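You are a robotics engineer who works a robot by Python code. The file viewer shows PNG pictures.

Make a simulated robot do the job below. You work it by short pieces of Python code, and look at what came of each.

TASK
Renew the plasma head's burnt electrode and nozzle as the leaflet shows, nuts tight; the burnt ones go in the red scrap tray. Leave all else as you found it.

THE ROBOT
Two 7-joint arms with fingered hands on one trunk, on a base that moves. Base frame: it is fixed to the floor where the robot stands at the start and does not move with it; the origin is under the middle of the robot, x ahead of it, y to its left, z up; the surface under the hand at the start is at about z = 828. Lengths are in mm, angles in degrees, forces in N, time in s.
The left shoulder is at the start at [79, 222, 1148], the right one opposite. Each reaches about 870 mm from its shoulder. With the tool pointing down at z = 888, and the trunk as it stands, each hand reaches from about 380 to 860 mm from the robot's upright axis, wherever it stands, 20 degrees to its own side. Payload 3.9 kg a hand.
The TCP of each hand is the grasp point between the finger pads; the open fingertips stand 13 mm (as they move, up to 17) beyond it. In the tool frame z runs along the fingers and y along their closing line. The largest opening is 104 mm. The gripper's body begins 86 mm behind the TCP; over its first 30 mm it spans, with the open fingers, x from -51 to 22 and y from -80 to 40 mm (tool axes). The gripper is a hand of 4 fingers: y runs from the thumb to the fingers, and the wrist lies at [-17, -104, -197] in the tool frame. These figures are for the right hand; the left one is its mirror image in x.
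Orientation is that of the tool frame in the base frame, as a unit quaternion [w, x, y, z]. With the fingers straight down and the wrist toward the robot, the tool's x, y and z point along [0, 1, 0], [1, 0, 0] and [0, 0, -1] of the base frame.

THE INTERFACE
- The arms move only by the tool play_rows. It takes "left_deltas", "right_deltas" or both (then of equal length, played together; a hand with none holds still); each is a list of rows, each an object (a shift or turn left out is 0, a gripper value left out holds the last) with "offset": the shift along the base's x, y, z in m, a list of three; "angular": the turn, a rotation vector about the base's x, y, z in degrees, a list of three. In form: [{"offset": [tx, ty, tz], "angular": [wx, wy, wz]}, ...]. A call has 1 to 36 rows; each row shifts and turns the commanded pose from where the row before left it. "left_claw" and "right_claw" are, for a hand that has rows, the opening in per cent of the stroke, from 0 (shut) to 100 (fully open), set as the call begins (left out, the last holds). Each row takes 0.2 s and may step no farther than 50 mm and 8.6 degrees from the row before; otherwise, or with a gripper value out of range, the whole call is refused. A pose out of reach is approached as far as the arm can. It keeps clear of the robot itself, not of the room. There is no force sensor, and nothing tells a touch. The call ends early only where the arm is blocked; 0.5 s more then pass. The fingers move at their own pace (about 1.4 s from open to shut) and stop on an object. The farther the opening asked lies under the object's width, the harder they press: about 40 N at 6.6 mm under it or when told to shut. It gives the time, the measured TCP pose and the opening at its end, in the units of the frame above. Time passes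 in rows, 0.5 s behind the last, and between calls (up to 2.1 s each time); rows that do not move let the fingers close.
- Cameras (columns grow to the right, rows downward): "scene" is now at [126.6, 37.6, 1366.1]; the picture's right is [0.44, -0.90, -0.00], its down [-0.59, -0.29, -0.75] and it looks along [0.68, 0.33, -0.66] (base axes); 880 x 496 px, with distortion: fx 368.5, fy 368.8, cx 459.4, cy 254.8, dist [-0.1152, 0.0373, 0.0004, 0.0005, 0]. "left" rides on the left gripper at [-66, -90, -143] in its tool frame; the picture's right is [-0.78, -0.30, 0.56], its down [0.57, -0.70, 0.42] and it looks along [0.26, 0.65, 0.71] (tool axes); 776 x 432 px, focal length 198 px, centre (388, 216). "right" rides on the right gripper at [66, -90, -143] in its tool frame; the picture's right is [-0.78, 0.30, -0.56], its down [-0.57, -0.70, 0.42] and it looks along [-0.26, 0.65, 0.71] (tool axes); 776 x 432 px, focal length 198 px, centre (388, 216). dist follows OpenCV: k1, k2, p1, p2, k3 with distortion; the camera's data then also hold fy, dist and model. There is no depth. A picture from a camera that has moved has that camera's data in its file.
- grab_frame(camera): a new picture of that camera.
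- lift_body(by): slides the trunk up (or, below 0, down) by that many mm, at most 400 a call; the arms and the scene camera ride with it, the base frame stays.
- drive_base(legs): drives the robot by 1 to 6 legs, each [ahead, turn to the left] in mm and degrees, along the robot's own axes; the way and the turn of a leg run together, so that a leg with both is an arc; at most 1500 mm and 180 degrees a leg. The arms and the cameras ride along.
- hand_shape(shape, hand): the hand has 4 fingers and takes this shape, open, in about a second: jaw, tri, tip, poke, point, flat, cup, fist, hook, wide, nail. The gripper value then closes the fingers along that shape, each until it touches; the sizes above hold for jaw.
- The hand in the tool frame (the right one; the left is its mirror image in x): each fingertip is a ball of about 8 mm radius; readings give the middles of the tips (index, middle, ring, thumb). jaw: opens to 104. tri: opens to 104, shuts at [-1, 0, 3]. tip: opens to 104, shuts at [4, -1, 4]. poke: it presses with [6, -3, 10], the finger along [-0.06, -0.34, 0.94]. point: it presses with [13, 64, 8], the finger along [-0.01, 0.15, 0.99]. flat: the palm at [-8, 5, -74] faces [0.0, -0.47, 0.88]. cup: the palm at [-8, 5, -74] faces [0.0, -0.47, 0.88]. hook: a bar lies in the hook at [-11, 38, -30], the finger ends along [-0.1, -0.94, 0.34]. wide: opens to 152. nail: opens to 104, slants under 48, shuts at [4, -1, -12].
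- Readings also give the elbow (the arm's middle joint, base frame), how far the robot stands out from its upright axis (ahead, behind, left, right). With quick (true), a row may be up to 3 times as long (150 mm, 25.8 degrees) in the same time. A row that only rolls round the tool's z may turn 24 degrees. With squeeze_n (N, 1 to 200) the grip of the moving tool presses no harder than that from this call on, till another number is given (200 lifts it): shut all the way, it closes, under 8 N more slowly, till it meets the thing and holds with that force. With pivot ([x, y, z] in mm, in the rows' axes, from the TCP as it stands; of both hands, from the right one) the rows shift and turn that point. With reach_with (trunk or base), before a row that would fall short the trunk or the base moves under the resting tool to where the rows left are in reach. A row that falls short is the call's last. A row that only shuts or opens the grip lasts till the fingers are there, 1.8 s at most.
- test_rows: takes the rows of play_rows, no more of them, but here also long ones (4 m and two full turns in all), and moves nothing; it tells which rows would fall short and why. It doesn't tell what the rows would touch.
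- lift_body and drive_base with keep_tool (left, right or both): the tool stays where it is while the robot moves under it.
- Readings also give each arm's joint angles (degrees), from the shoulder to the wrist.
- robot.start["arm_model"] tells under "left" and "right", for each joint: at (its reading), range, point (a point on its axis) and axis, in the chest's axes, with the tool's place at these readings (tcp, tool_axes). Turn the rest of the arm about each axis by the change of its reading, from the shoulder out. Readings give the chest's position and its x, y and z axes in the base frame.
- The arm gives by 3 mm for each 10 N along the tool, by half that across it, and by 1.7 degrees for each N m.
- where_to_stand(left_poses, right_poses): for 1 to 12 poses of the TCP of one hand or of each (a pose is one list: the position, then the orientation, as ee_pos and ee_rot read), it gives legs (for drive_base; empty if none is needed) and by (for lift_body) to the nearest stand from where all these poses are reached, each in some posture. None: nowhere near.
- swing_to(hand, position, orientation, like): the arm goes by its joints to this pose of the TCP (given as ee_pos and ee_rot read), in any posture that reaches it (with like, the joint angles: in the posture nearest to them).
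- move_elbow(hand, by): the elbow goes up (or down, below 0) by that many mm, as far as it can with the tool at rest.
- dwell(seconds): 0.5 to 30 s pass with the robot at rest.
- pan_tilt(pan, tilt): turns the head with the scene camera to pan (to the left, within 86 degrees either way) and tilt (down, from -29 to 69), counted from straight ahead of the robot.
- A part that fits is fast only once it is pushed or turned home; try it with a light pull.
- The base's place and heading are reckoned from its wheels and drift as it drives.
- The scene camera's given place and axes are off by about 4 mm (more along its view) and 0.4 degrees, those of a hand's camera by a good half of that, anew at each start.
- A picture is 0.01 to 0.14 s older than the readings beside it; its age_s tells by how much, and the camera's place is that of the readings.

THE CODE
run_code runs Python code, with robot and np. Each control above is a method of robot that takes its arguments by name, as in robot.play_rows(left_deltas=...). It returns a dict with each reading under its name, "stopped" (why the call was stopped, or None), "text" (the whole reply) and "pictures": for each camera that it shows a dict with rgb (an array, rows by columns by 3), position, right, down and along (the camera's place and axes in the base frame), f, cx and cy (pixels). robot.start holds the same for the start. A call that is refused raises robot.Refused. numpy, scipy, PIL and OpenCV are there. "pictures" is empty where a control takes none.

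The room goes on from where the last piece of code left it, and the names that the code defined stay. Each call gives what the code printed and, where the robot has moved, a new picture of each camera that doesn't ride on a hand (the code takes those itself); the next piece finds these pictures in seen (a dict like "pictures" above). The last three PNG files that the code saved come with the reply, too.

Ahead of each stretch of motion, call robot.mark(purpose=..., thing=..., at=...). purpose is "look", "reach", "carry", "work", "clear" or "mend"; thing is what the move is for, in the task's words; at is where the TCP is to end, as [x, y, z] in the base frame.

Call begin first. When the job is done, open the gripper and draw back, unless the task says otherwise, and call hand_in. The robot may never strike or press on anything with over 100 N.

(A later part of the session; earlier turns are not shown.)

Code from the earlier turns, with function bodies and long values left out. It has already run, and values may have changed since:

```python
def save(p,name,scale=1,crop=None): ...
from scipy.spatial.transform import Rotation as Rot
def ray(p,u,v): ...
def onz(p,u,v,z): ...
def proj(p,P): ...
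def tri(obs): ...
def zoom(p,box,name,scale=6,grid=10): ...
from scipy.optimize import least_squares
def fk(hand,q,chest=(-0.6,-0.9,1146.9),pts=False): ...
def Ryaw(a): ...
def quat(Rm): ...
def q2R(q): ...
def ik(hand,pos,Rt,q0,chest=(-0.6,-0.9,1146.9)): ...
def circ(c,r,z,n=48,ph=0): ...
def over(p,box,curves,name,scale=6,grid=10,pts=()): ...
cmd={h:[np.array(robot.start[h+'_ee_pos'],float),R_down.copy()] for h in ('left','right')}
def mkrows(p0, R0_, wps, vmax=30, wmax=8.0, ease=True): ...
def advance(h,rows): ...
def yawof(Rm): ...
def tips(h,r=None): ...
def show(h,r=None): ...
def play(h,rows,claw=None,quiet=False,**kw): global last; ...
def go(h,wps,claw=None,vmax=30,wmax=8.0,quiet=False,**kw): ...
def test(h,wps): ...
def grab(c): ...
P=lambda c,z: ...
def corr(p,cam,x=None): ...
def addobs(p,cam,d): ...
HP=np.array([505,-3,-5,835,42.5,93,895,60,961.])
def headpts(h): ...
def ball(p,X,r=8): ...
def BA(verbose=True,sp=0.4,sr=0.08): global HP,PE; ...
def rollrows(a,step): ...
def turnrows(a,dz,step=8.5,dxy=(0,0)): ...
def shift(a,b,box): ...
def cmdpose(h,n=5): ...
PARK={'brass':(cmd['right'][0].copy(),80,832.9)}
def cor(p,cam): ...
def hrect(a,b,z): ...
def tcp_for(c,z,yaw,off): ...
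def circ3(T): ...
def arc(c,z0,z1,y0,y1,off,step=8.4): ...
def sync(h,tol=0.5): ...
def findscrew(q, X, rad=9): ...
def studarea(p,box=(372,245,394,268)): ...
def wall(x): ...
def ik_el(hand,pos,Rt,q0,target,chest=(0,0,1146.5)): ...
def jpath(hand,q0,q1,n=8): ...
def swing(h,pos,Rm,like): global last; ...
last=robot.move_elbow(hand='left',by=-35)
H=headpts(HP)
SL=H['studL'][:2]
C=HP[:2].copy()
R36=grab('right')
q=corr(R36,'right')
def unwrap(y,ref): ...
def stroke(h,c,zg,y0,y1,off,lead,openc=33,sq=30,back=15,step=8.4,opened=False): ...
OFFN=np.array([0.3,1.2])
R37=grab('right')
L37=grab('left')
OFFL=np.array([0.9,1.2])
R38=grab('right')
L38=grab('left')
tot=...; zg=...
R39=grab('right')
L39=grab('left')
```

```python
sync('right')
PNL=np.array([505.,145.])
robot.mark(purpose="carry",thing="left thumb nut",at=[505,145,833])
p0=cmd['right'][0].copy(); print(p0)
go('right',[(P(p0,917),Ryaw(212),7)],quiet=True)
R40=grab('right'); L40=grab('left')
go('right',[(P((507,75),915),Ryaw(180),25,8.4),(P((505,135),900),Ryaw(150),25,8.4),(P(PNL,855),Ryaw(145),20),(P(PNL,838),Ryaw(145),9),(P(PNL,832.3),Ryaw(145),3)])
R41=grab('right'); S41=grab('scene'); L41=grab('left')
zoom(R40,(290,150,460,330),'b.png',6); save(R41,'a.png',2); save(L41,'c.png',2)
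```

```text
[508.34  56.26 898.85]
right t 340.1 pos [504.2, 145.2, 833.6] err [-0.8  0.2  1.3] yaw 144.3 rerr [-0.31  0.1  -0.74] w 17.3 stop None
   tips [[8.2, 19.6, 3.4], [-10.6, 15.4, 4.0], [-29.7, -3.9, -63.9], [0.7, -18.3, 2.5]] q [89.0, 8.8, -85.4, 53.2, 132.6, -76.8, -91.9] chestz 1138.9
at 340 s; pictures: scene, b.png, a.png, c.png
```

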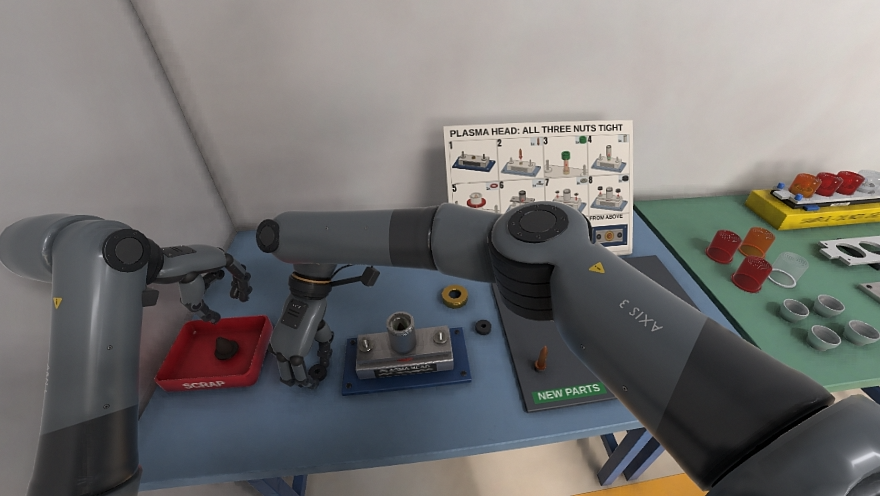

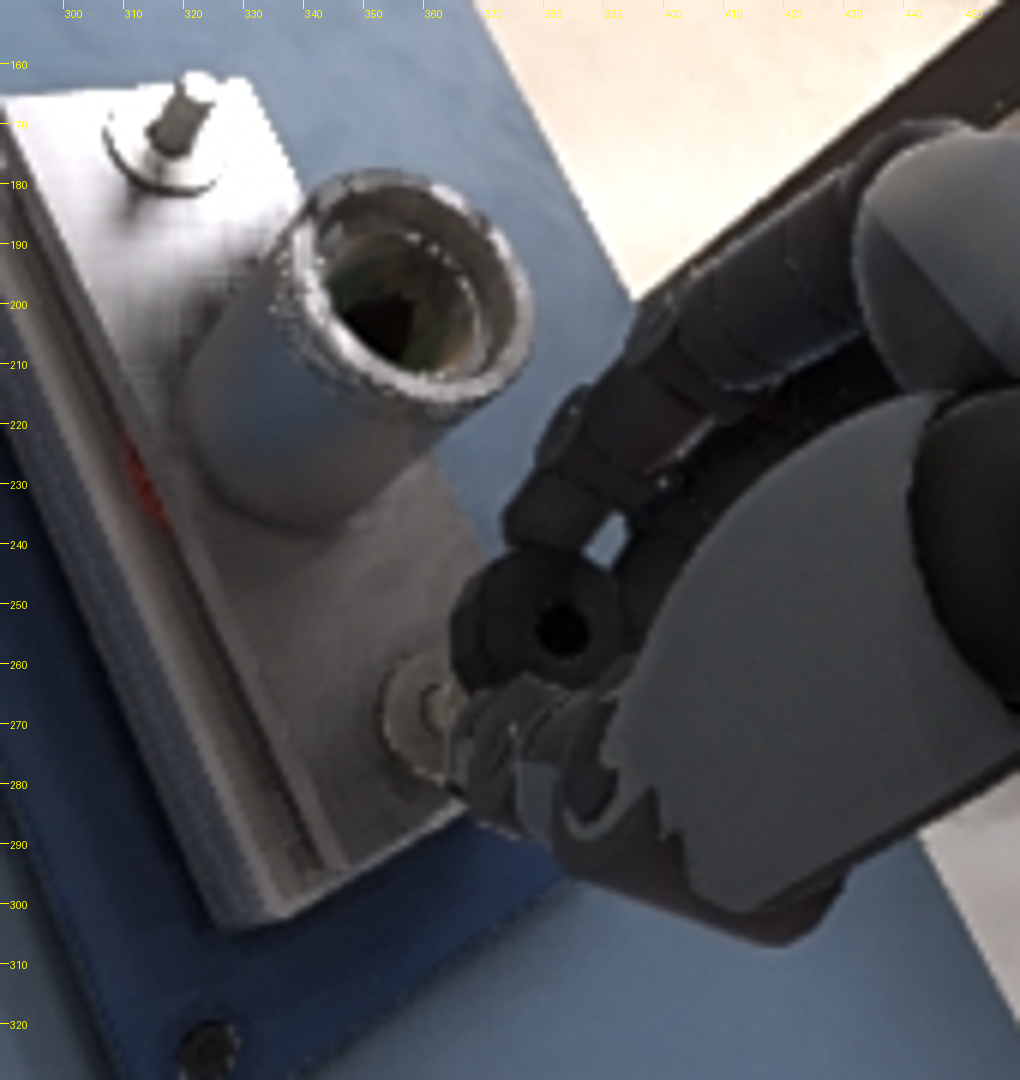

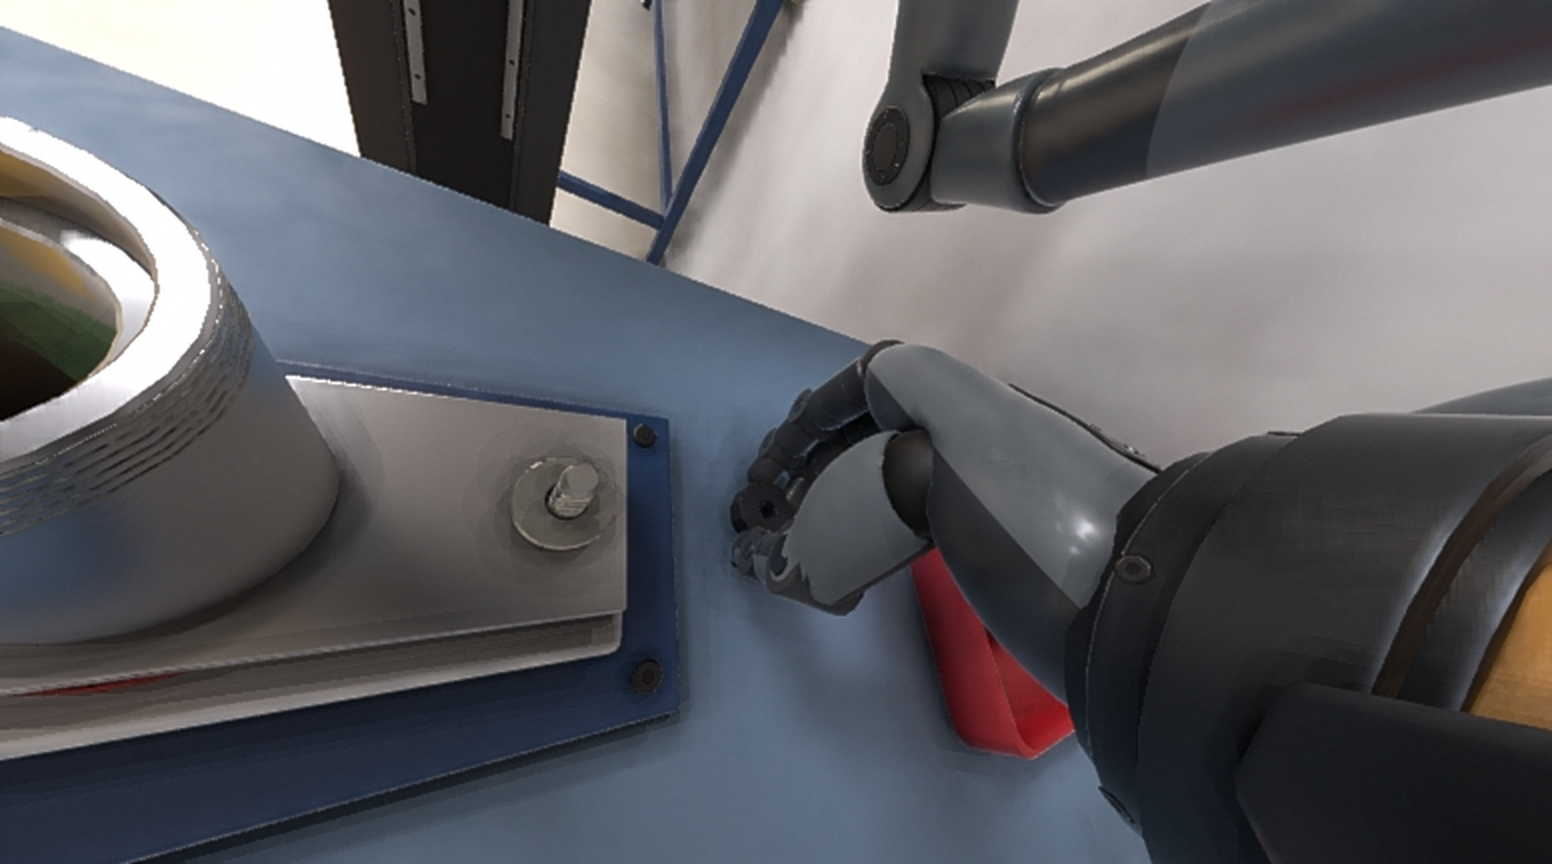

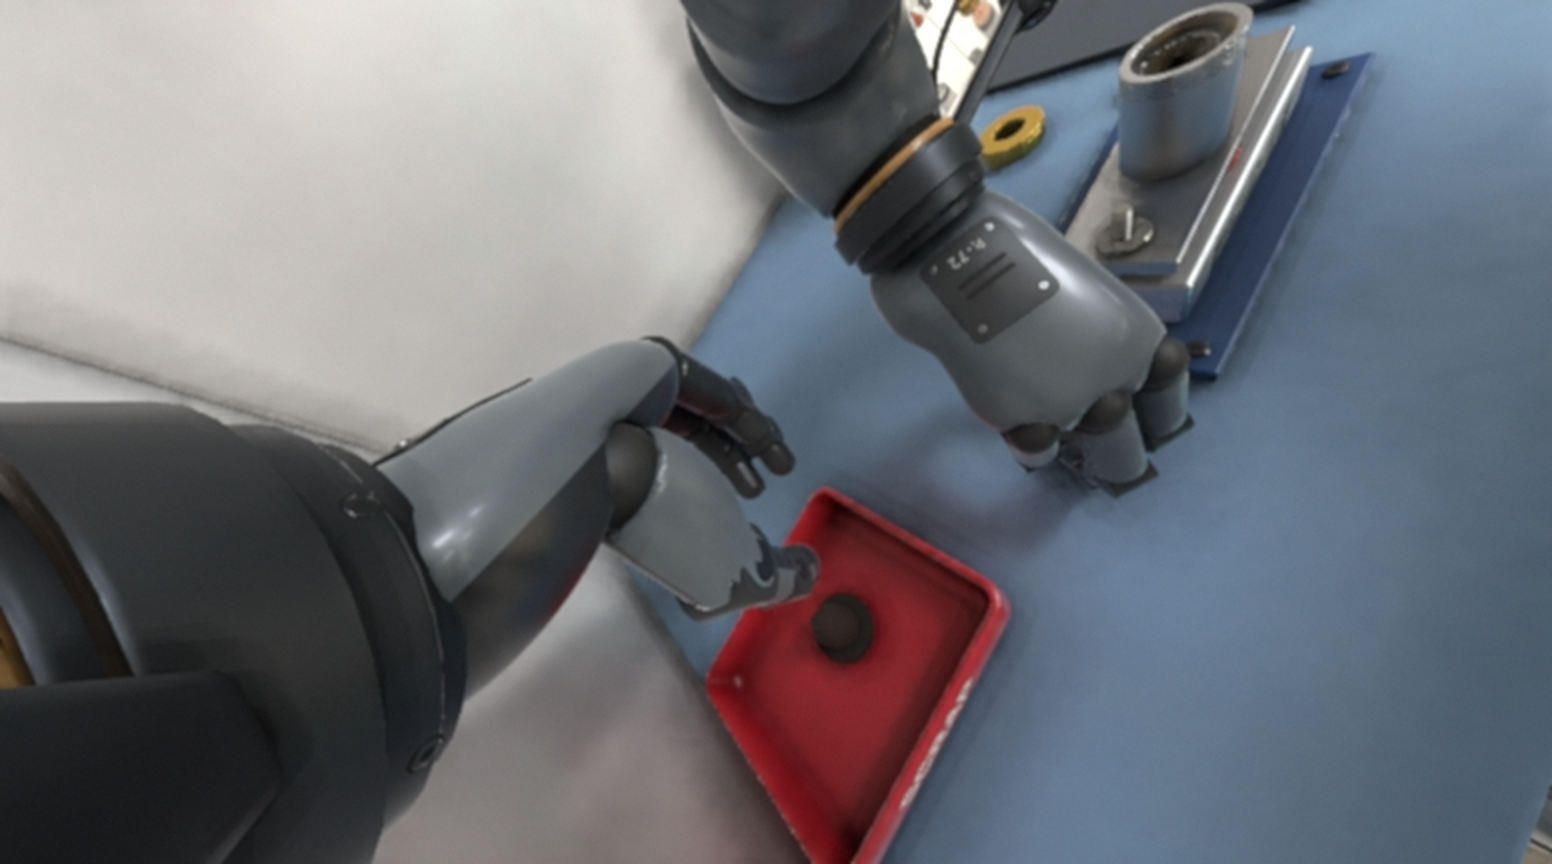

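```python
PARK['nutL']=(cmd['right'][0].copy(),145,833.0)
robot.mark(purpose="clear",thing="left thumb nut",at=[505,145,865])
play('right',[{'offset':[0,0,0.001]},{},{},{'offset':[0,0,0.008]},{'offset':[0,0,0.02]}],claw=36,quiet=True)
R42=grab('right')
robot.mark(purpose="reach",thing="housing",at=[503,-5,909])
YH=90+HP[2]; OFFH=np.array([0.0,0.8])
go('right',[(P((505,135),925),Ryaw(130),30,8.4),(P((504,70),960),Ryaw(105),30,8.4),(tcp_for(C,955,YH,OFFH),Ryaw(YH),25,8.4)],claw=53)
print(last['left_elbow'],last['left_joint angles'],sync('right'))
R43=grab('right'); L43=grab('left'); S43=grab('scene')
zoom(R43,(230,170,460,400),'a.png',5); zoom(L43,(480,0,700,200),'b.png',5)
```

```text
right t 344.6 pos [501.7, -7.5, 954.2] err [-1.44 -2.1  -0.8 ] yaw 85.2 rerr [ 0.01  0.34 -0.34] w 53.7 stop None
   tips [[10.1, 35.1, 3.9], [-11.1, 34.6, 3.5], [-30.2, -6.8, -54.0], [0.1, -36.2, 2.2]] q [108.9, 60.8, -104.0, 114.4, 129.2, -33.8, -31.6] chestz 1146.8
[218.7, 328.2, 917.0] [23.4, 23.2, 5.7, 114.3, 41.4, -99.2, -15.3] [ 0.15 -0.71  0.28]
at 345 s; pictures: scene, a.png, b.png
```

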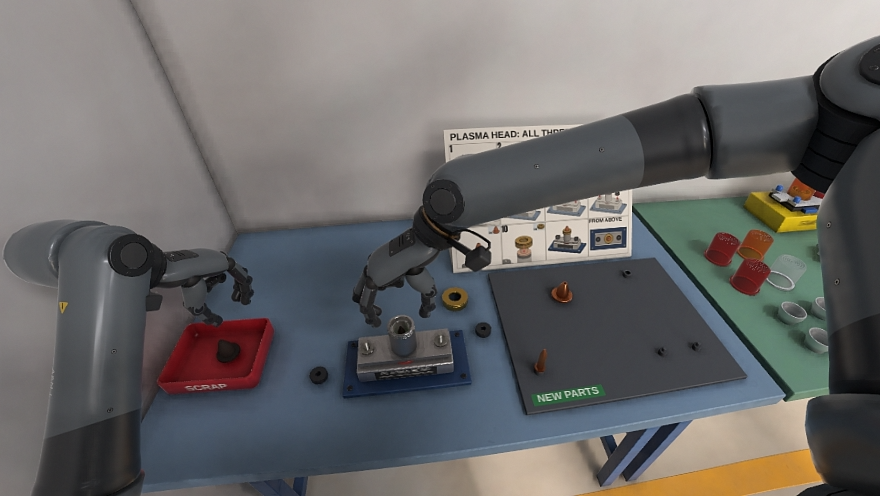

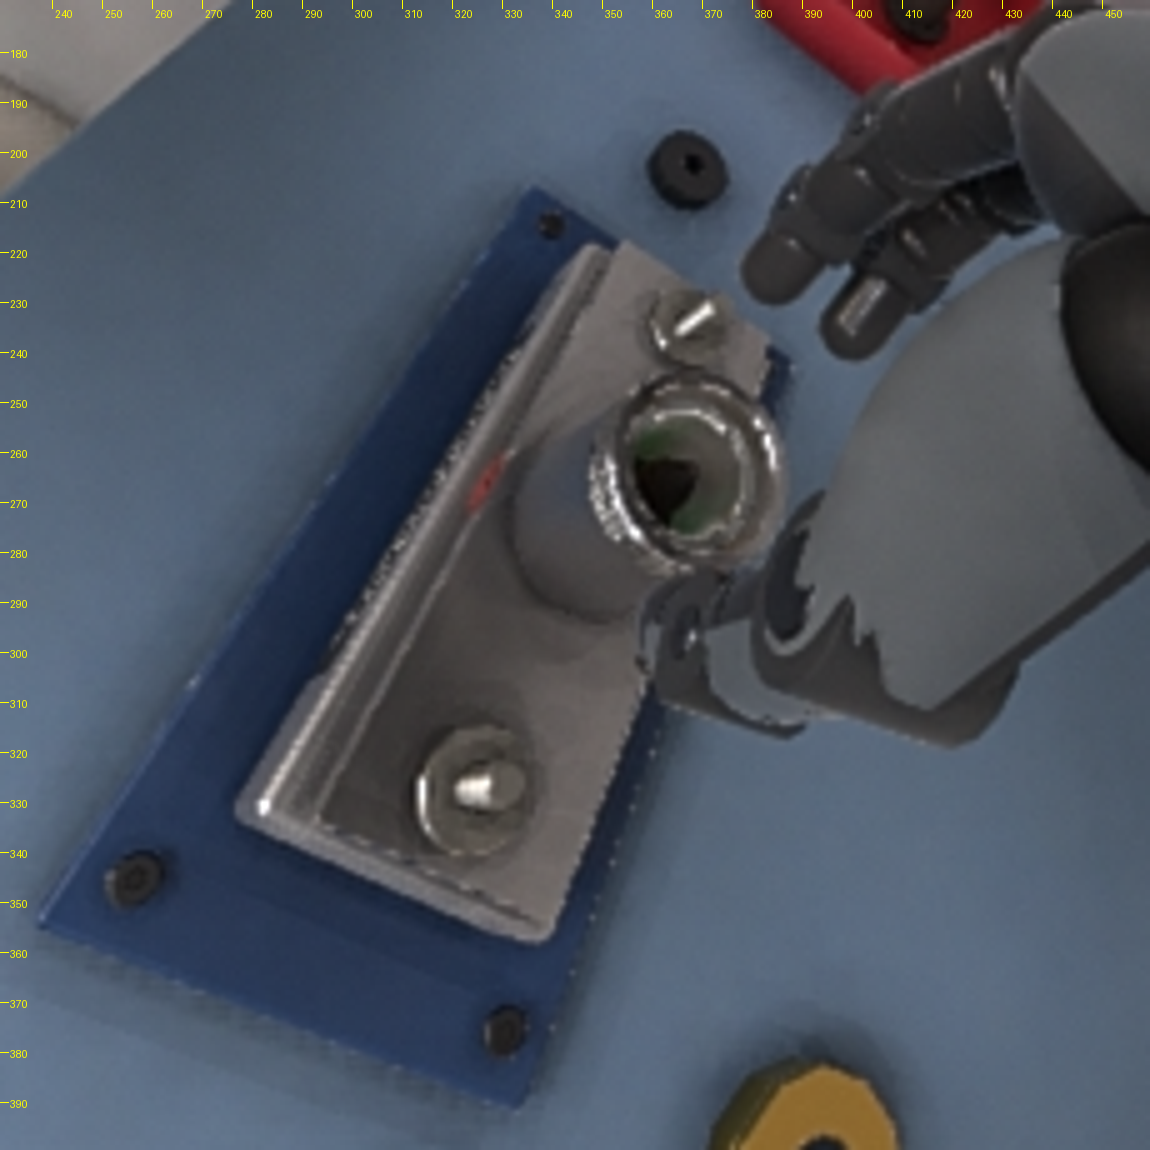

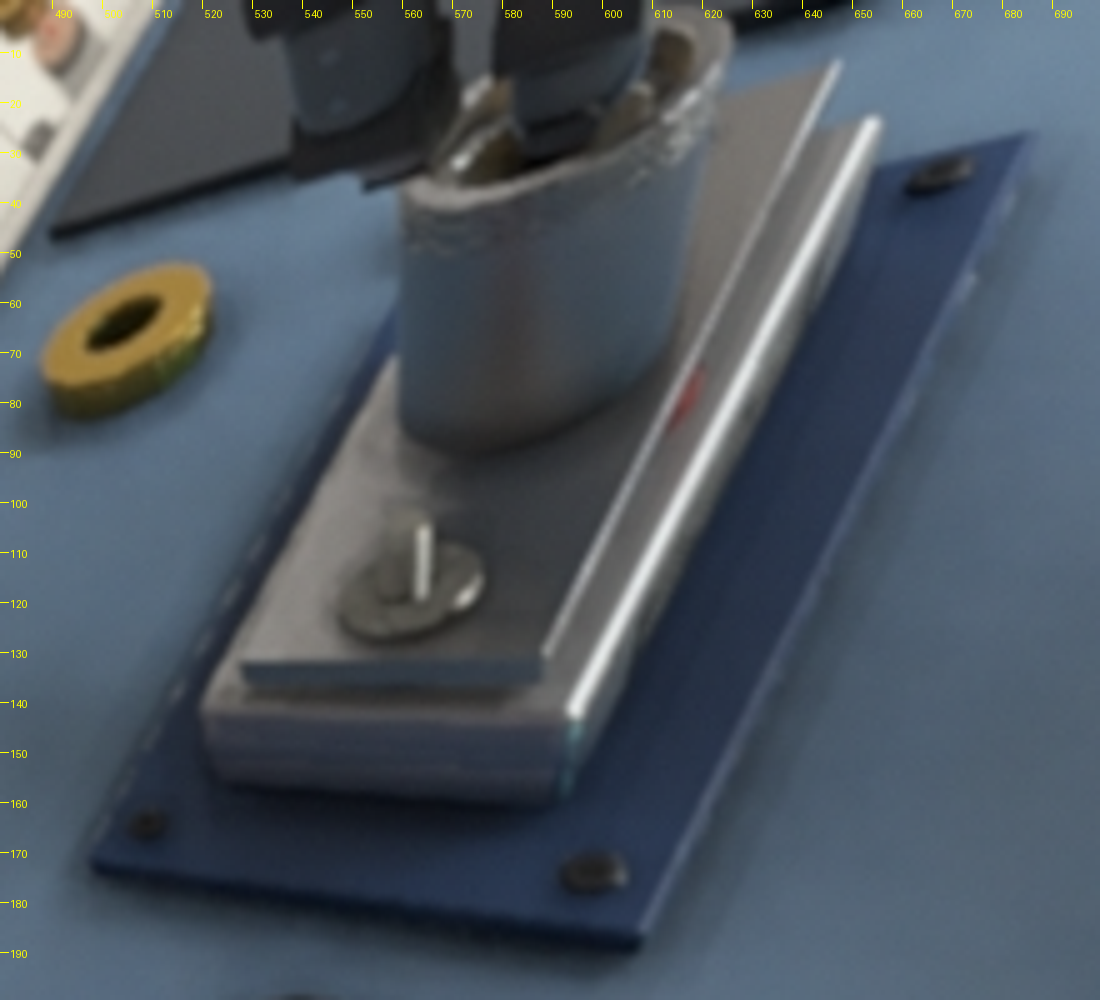

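```python
def locate(p,cam,r=None,extra=(),verbose=True,qmin=0.78,sp=1.2,sr=0.2):
    # rigid correction of the reported hand pose from the plate's screws
    r=r or last; q=corr(p,cam); H=headpts(HP); obs=[]
    for k in ('scrFL','scrBL','scrFR','scrBR'):
        o=findscrew(q,H[k])
        if o and o[2]>qmin and 50<o[1]<74 and np.linalg.norm(o[0]-H[k][:2])<5: obs.append((H[k],proj(q,P(o[0],H[k][2]))[0],0.25,k))
    for X,uv in extra: obs.append((np.array(X),np.array(uv),0.35,'x'))
    c0=np.array(r[cam+'_ee_pos']) if cam!='scene' else q['position']
    def app(x):
        Rm=Rot.from_rotvec(np.radians(x[3:])).as_matrix(); qq=dict(q)
        qq['position']=Rm@(q['position']-c0)+c0+x[:3]
        for k in('right','down','along'): qq[k]=Rm@q[k]
        return qq,Rm
    def f(x):
        qq,_=app(x); res=[(proj(qq,X)[0]-uv)/s for X,uv,s,_ in obs]
        return np.r_[np.ravel(res),x[:3]/sp,x[3:]/sr]
    s=least_squares(f,np.zeros(6)); qq,Rm=app(s.x)
    sd=np.sqrt(np.diag(np.linalg.inv(s.jac.T@s.jac)))
    if cam!='scene':
        qq['tcp']=c0+s.x[:3]; qq['R']=Rm@q2R(r[cam+'_ee_rot'])
    if verbose: print(cam,[o[3] for o in obs],'corr',s.x,'sd',sd[:3],'res %.2f'%(np.abs(s.fun[:-6]).max()*0.25 if obs else 0),'tcp',qq.get('tcp'),'yaw %.2f'%(yawof(qq['R']) if 'R' in qq else 0))
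    return qq
q43=locate(R43,'right'); print(cmd['right'][0])
go('right',[(tcp_for(C,925,YH,OFFH),Ryaw(YH),12),(tcp_for(C,910,YH,OFFH),Ryaw(YH),6)])
R44=grab('right'); q44=locate(R44,'right'); print(cmd['right'][0])
```

```text
right ['scrFR', 'scrBR'] corr [ 0.41 -0.6  -0.08 -0.03 -0.02  0.02] sd [0.48 0.42 0.87] res 0.03 tcp [502.11  -8.1  954.12] yaw 85.21
[503.29  -6.11 955.28]
right t 346.2 pos [503.6, -5.8, 908.0] err [ 0.46 -0.4  -2.  ] yaw 85.2 rerr [ 0.01  0.34 -0.34] w 53.7 stop None
   tips [[10.1, 35.1, 3.9], [-11.1, 34.6, 3.5], [-30.2, -6.8, -54.0], [0.1, -36.2, 2.2]] q [106.1, 57.3, -107.3, 113.2, 127.0, -28.9, -32.7] chestz 1145.6
right ['scrFR', 'scrBR'] corr [-0.83 -0.51 -0.97  0.03  0.05  0.08] sd [0.36 0.28 0.74] res 0.11 tcp [502.77  -6.31 907.03] yaw 85.27
[503.14  -5.4  910.  ]
at 346 s; pictures: scene
```

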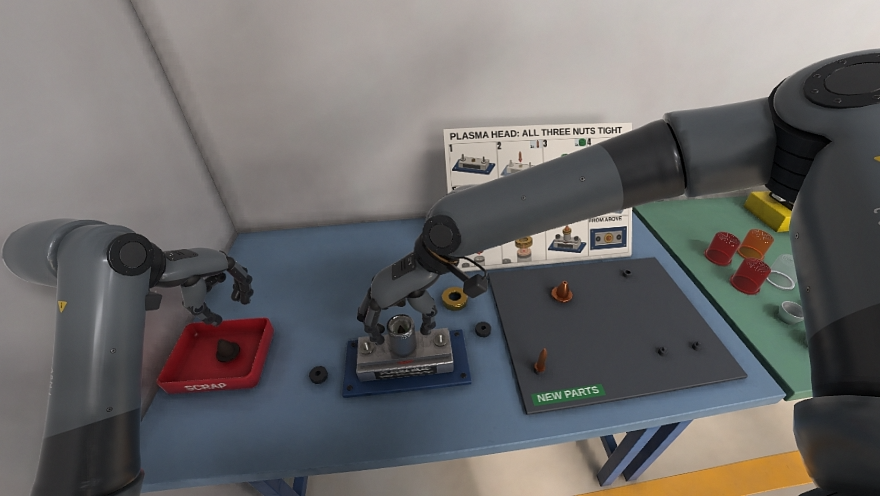

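```python
play('right',[{'offset':[0.0002,0.0007,0]},{},{},{}],claw=0,squeeze_n=35)
print(circ3(tips('right')),circ3(np.array(last['right_fingertips'])))
R45=grab('right'); q45=locate(R45,'right'); L45=grab('left'); S45=grab('scene'); RD45=last; print(cmd['right'][0],sync('right'))
robot.mark(purpose="carry",thing="housing",at=[630,45,866])
p0=cmd['right'][0].copy(); HG=(p0.copy(),cmd['right'][1].copy())
go('right',[(p0+[0,0,10],cmd['right'][1],2.5)])
R46=grab('right'); q46=locate(R46,'right'); L46=grab('left')
zoom(R45,(230,170,460,400),'a.png',5); zoom(R46,(230,170,460,400),'b.png',5); zoom(L46,(480,0,700,200),'c.png',5)
```

```text
right t 347.9 pos [502.6, -4.7, 910.0] err [-0.74  0.   -0.  ] yaw 85.2 rerr [ 0.12  0.22 -0.34] w 28.5 stop None
   tips [[8.9, 24.6, 3.5], [-11.2, 23.4, 4.0], [-30.2, -7.2, -60.9], [0.3, -26.2, 3.2]] q [106.2, 57.2, -107.3, 113.1, 127.0, -28.9, -32.5] chestz 1145.6
[502.41  -3.96  19.91] [ 0.24  0.71 19.91]
right ['scrFR', 'scrBR'] corr [-1.76 -0.36  0.71 -0.05  0.04  0.1 ] sd [0.37 0.29 0.74] res 0.17 tcp [500.84  -5.06 910.71] yaw 85.29
[503.34  -4.7  910.  ] [-0.15 -0.37  0.08]
right t 349.0 pos [502.7, -4.7, 917.9] err [-0.64  0.   -2.1 ] yaw 85.2 rerr [ 0.24  0.22 -0.34] w 28.0 stop None
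   tips [[8.9, 24.6, 3.5], [-11.2, 23.4, 4.0], [-29.5, -5.0, -64.8], [-1.0, -26.5, 3.2]] q [106.8, 58.1, -106.7, 113.7, 127.2, -29.7, -32.1] chestz 1145.6
right ['scrFR', 'scrBR'] corr [ 0.03 -0.72  0.02 -0.03 -0.    0.08] sd [0.39 0.31 0.77] res 0.06 tcp [502.73  -5.42 917.92] yaw 85.26
at 349 s; pictures: scene, a.png, b.png, c.png
```

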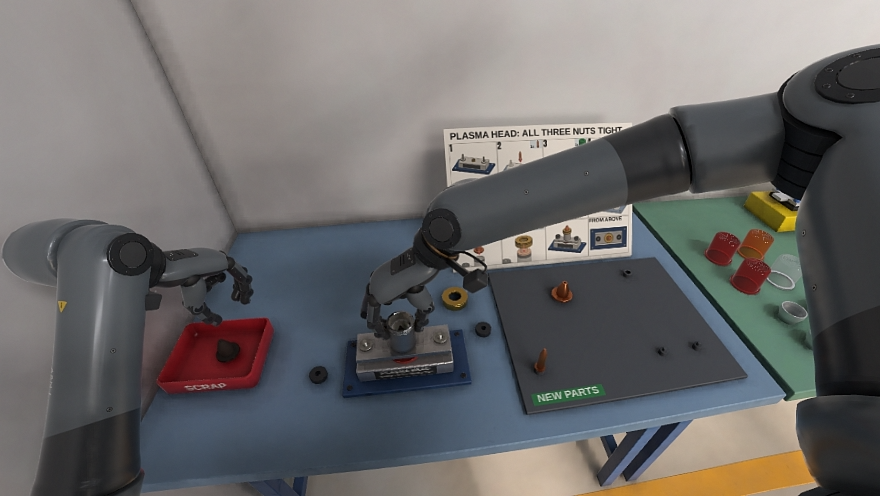

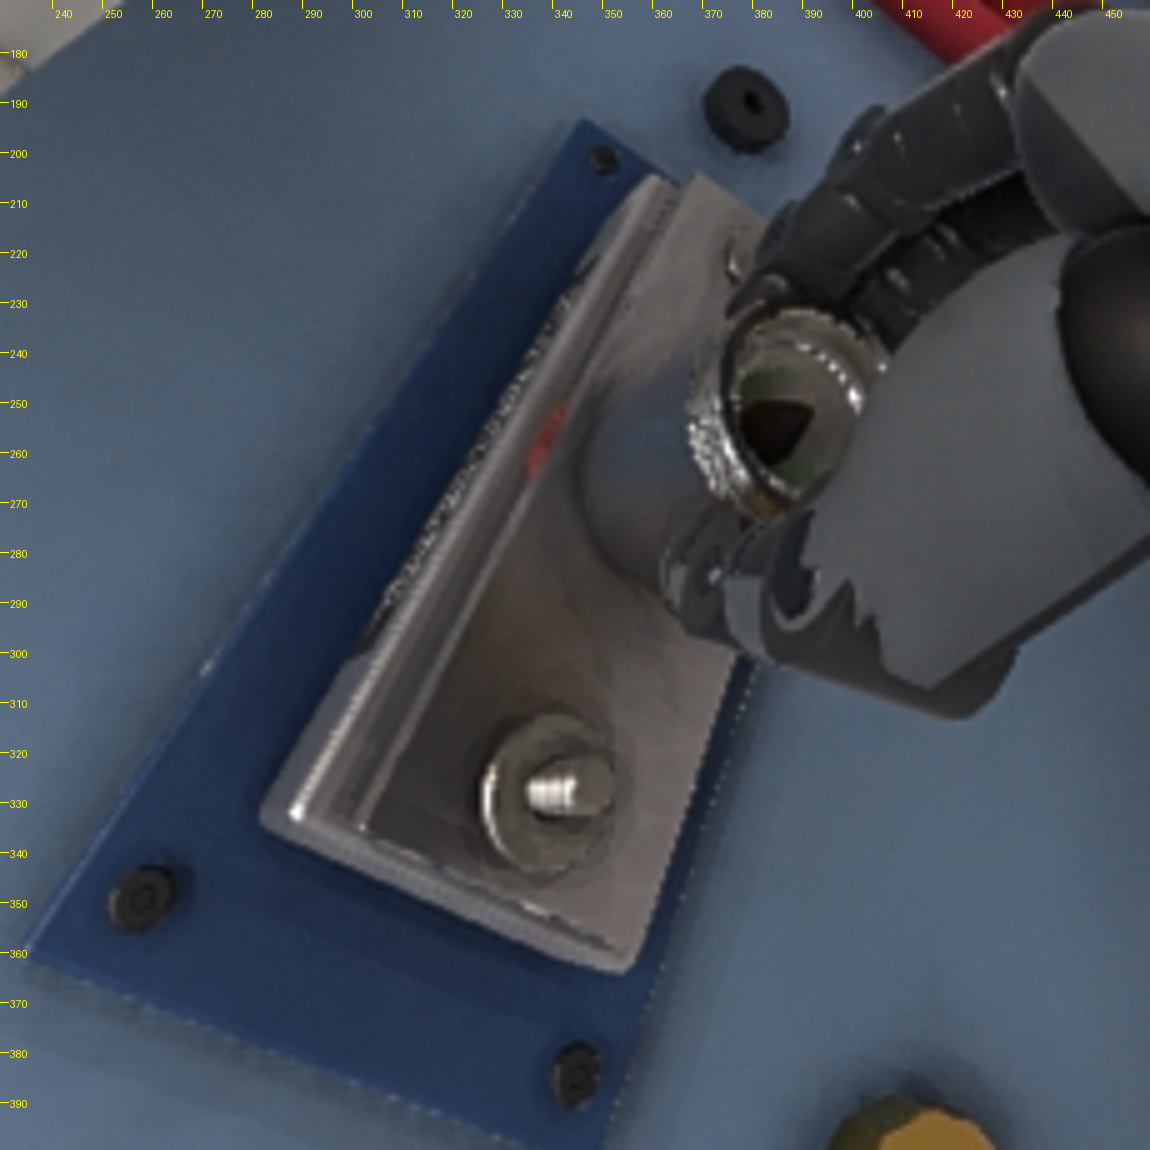

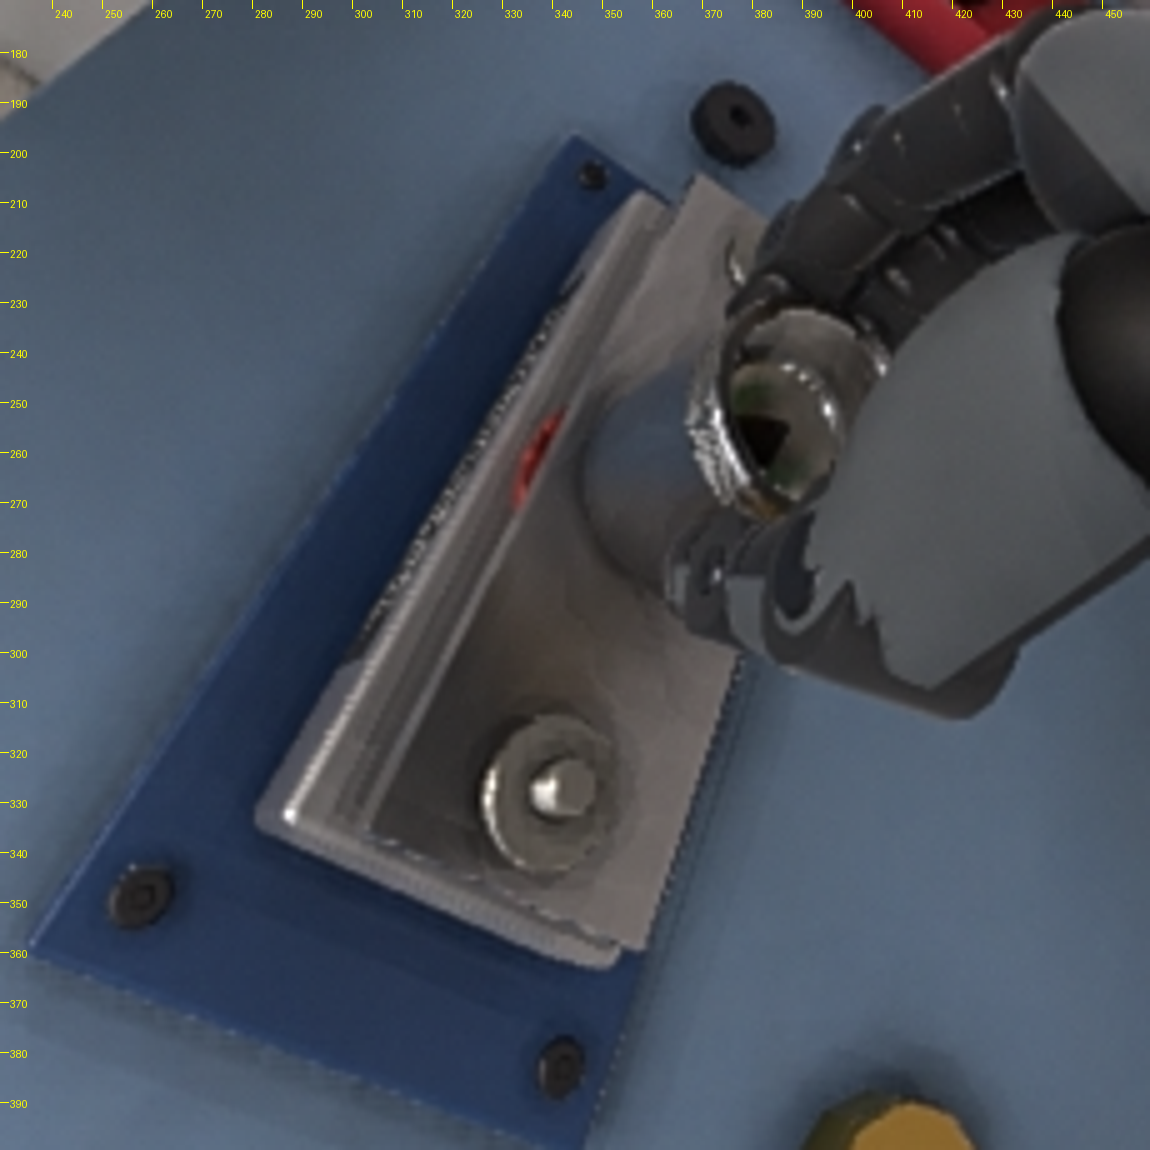

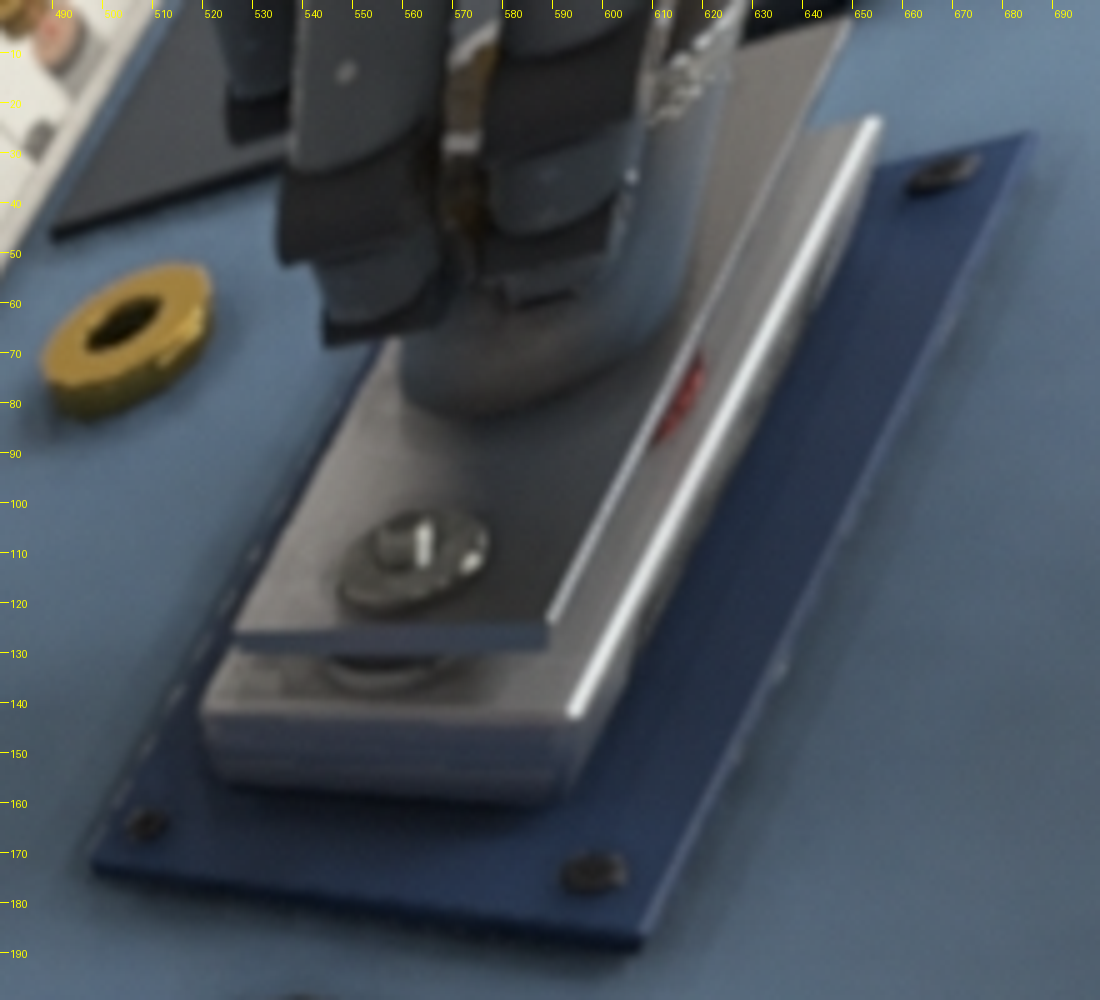

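```python
go('right',[(p0+[0,0,31],cmd['right'][1],5)])
R47=grab('right'); q47=locate(R47,'right'); L47=grab('left'); S47=grab('scene')
go('right',[(p0+[0,0,70],cmd['right'][1],7)])
R48=grab('right'); q48=locate(R48,'right'); L48=grab('left'); S48=grab('scene')
zoom(R47,(230,170,460,400),'a.png',5); zoom(R48,(230,170,460,400),'b.png',5); zoom(L48,(480,0,700,200),'c.png',5)
```

```text
right t 350.5 pos [502.1, -5.2, 940.1] err [-1.24 -0.5  -0.9 ] yaw 85.2 rerr [ 0.12  0.22 -0.34] w 28.0 stop None
   tips [[8.9, 24.6, 3.5], [-11.2, 23.4, 4.0], [-29.5, -4.1, -64.8], [0.6, -26.3, 3.3]] q [108.9, 59.1, -105.9, 113.8, 129.4, -31.8, -32.5] chestz 1146.3
right ['scrFR', 'scrBR'] corr [-0.68  0.71 -0.72  0.07  0.05 -0.06] sd [0.44 0.38 0.83] res 0.09 tcp [501.42  -4.49 939.38] yaw 85.12
right t 352.1 pos [504.9, -4.8, 978.9] err [ 1.56 -0.1  -1.1 ] yaw 85.2 rerr [ 0.12  0.22 -0.34] w 28.0 stop None
   tips [[8.9, 24.6, 3.5], [-11.2, 23.4, 4.0], [-29.5, -4.1, -64.8], [0.6, -26.3, 3.3]] q [110.7, 61.7, -102.2, 113.7, 131.2, -36.9, -31.6] chestz 1146.3
right ['scrFL', 'scrFR', 'scrBR'] corr [-0.37 -0.89 -0.43 -0.09  0.   -0.03] sd [0.5  0.47 0.6 ] res 0.23 tcp [504.53  -5.69 978.47] yaw 85.15
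at 352 s; pictures: scene, a.png, b.png, c.png
```

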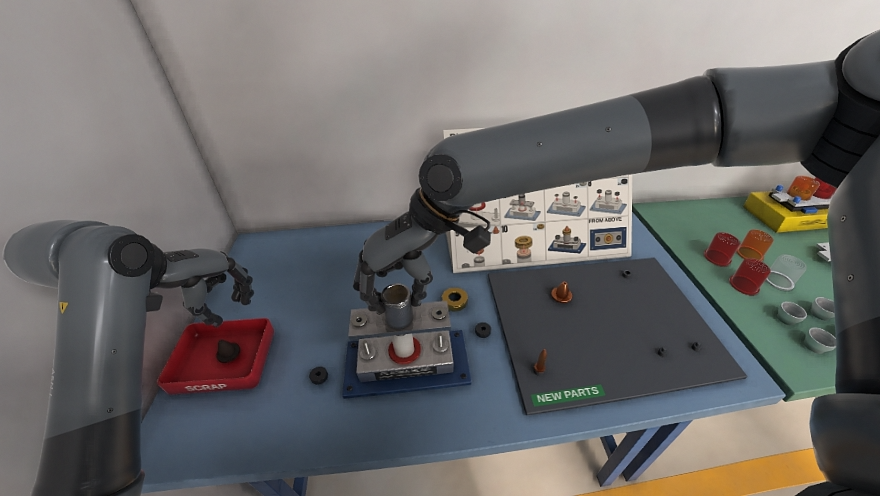

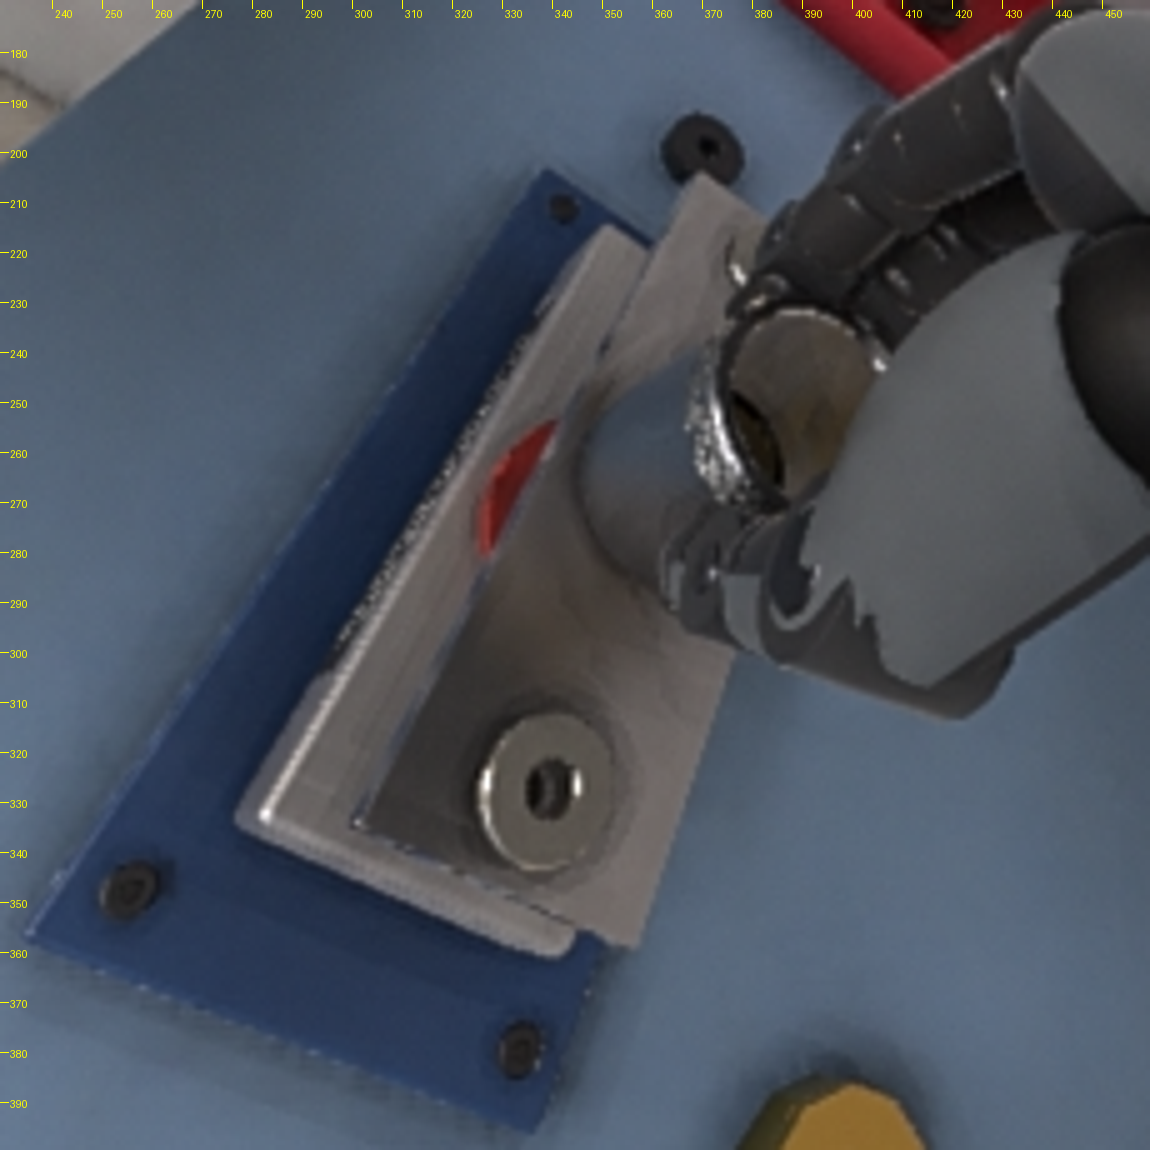

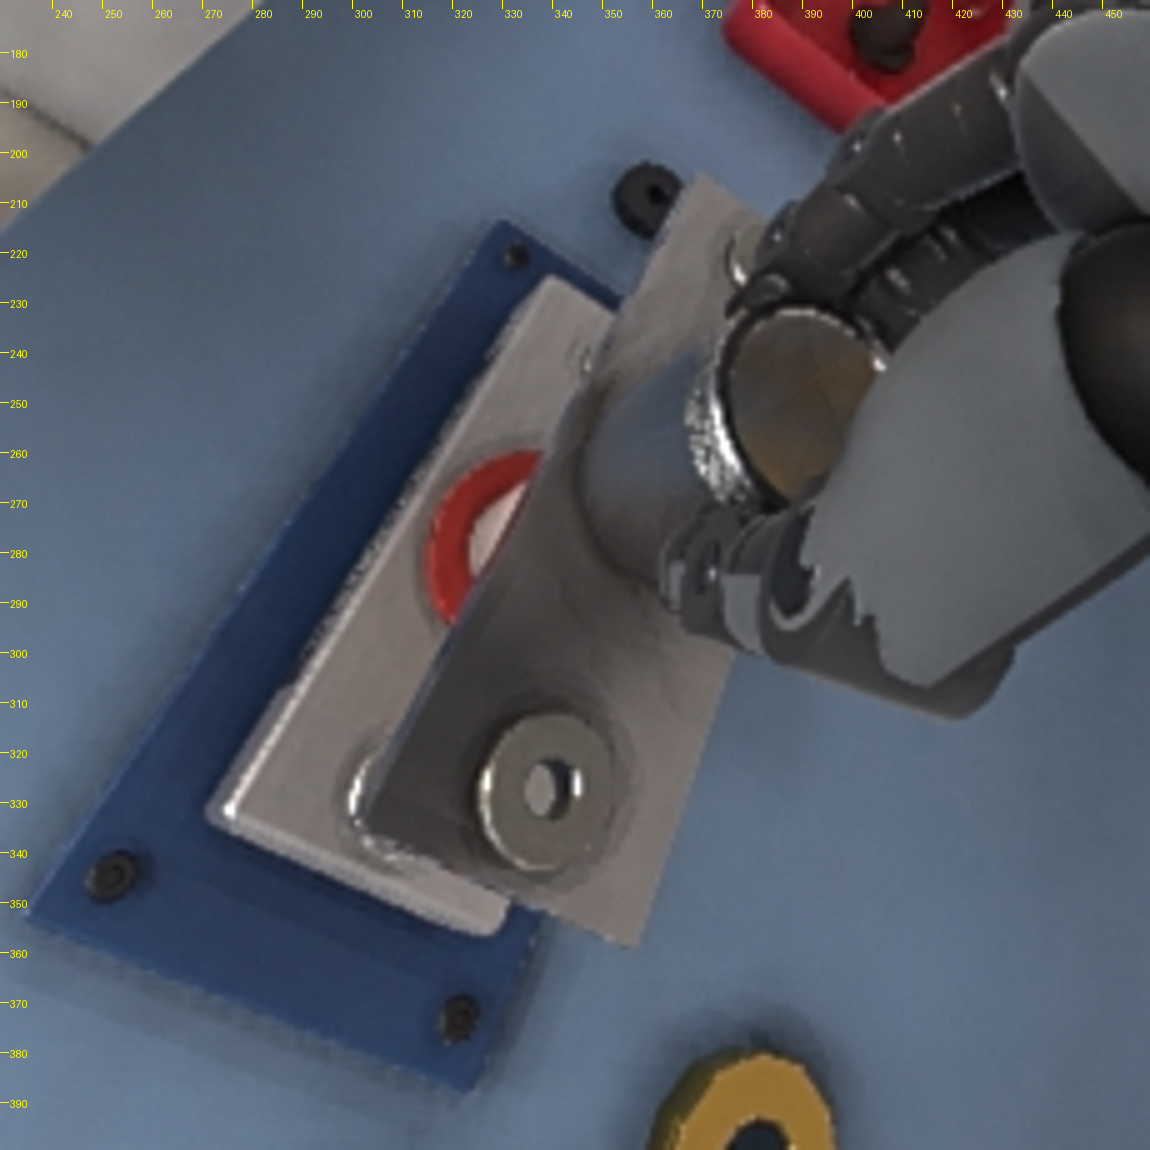

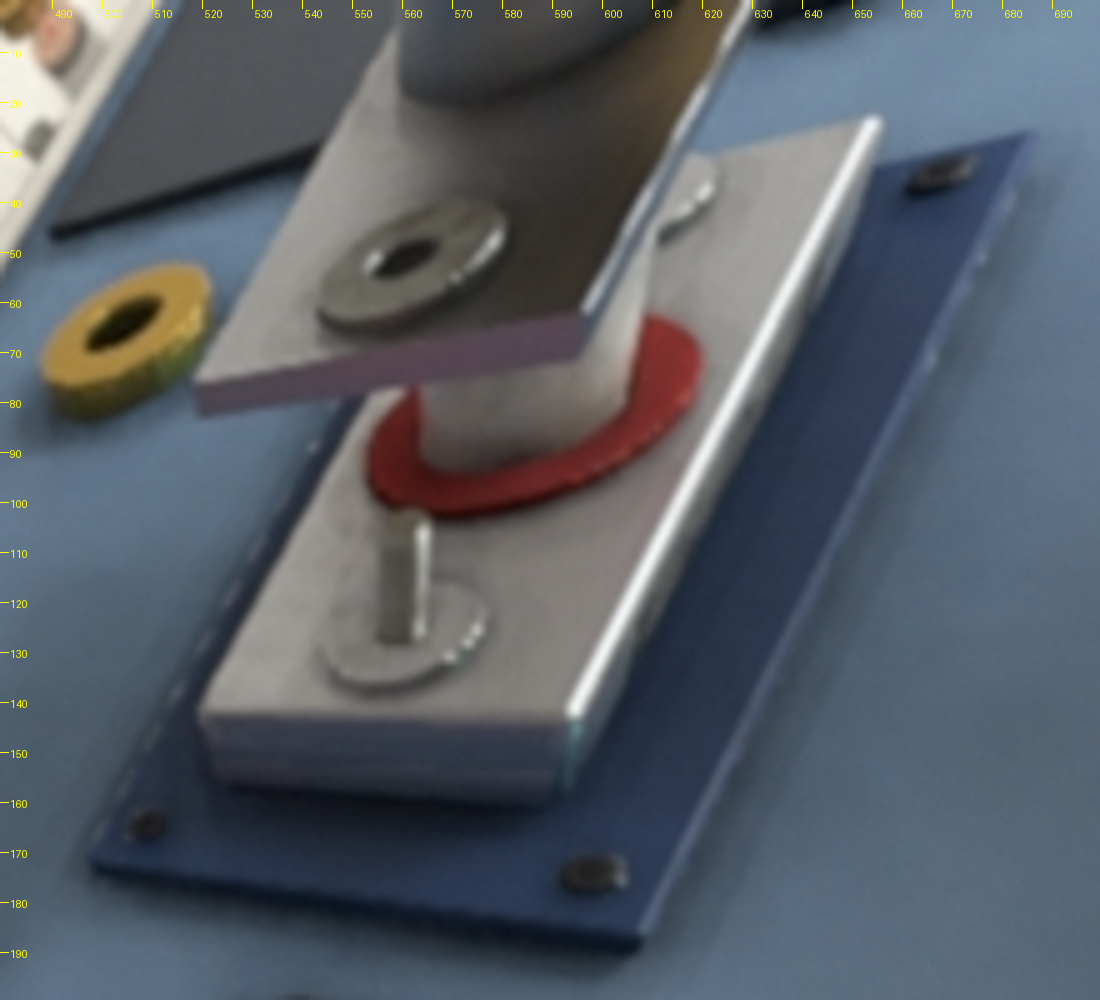

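```python
RH=cmd['right'][1].copy(); PH=np.array([635.,45.])
def smooth(p0,p1,R0_,R1,n,via=None):
    out=[]; rv=Rot.from_matrix(R1@R0_.T).as_rotvec()
    for i in range(1,n+1):
        s=i/n; s=s*s*(3-2*s)
        p=(1-s)*p0+s*p1 if via is None else (1-s)**2*p0+2*s*(1-s)*np.array(via)+s*s*p1
        out.append((p,Rot.from_rotvec(rv*s).as_matrix()@R0_,50,8.6))
    return out
pc=cmd['right'][0].copy()
go('right',smooth(pc,P(PH,872),RH,RH,18,via=P(PH,990))+[(P(PH,863.5),RH,2.2)])
R49=grab('right'); L49=grab('left'); S49=grab('scene')
zoom(R49,(130,100,460,430),'a.png',3); zoom(S49,(330,220,480,405),'b.png',6); zoom(L49,(380,0,700,200),'c.png',4)
```

```text
right t 356.7 pos [634.9, 45.7, 865.2] err [-0.1  0.7  1.7] yaw 85.2 rerr [ 0.12  0.22 -0.34] w 28.1 stop None
   tips [[8.9, 24.6, 3.5], [-11.2, 23.4, 4.0], [-29.5, -4.1, -64.8], [1.5, -26.4, 3.7]] q [91.2, 31.6, -94.2, 67.4, 132.1, -45.2, -49.4] chestz 1144.1
at 357 s; pictures: scene, a.png, b.png, c.png
```

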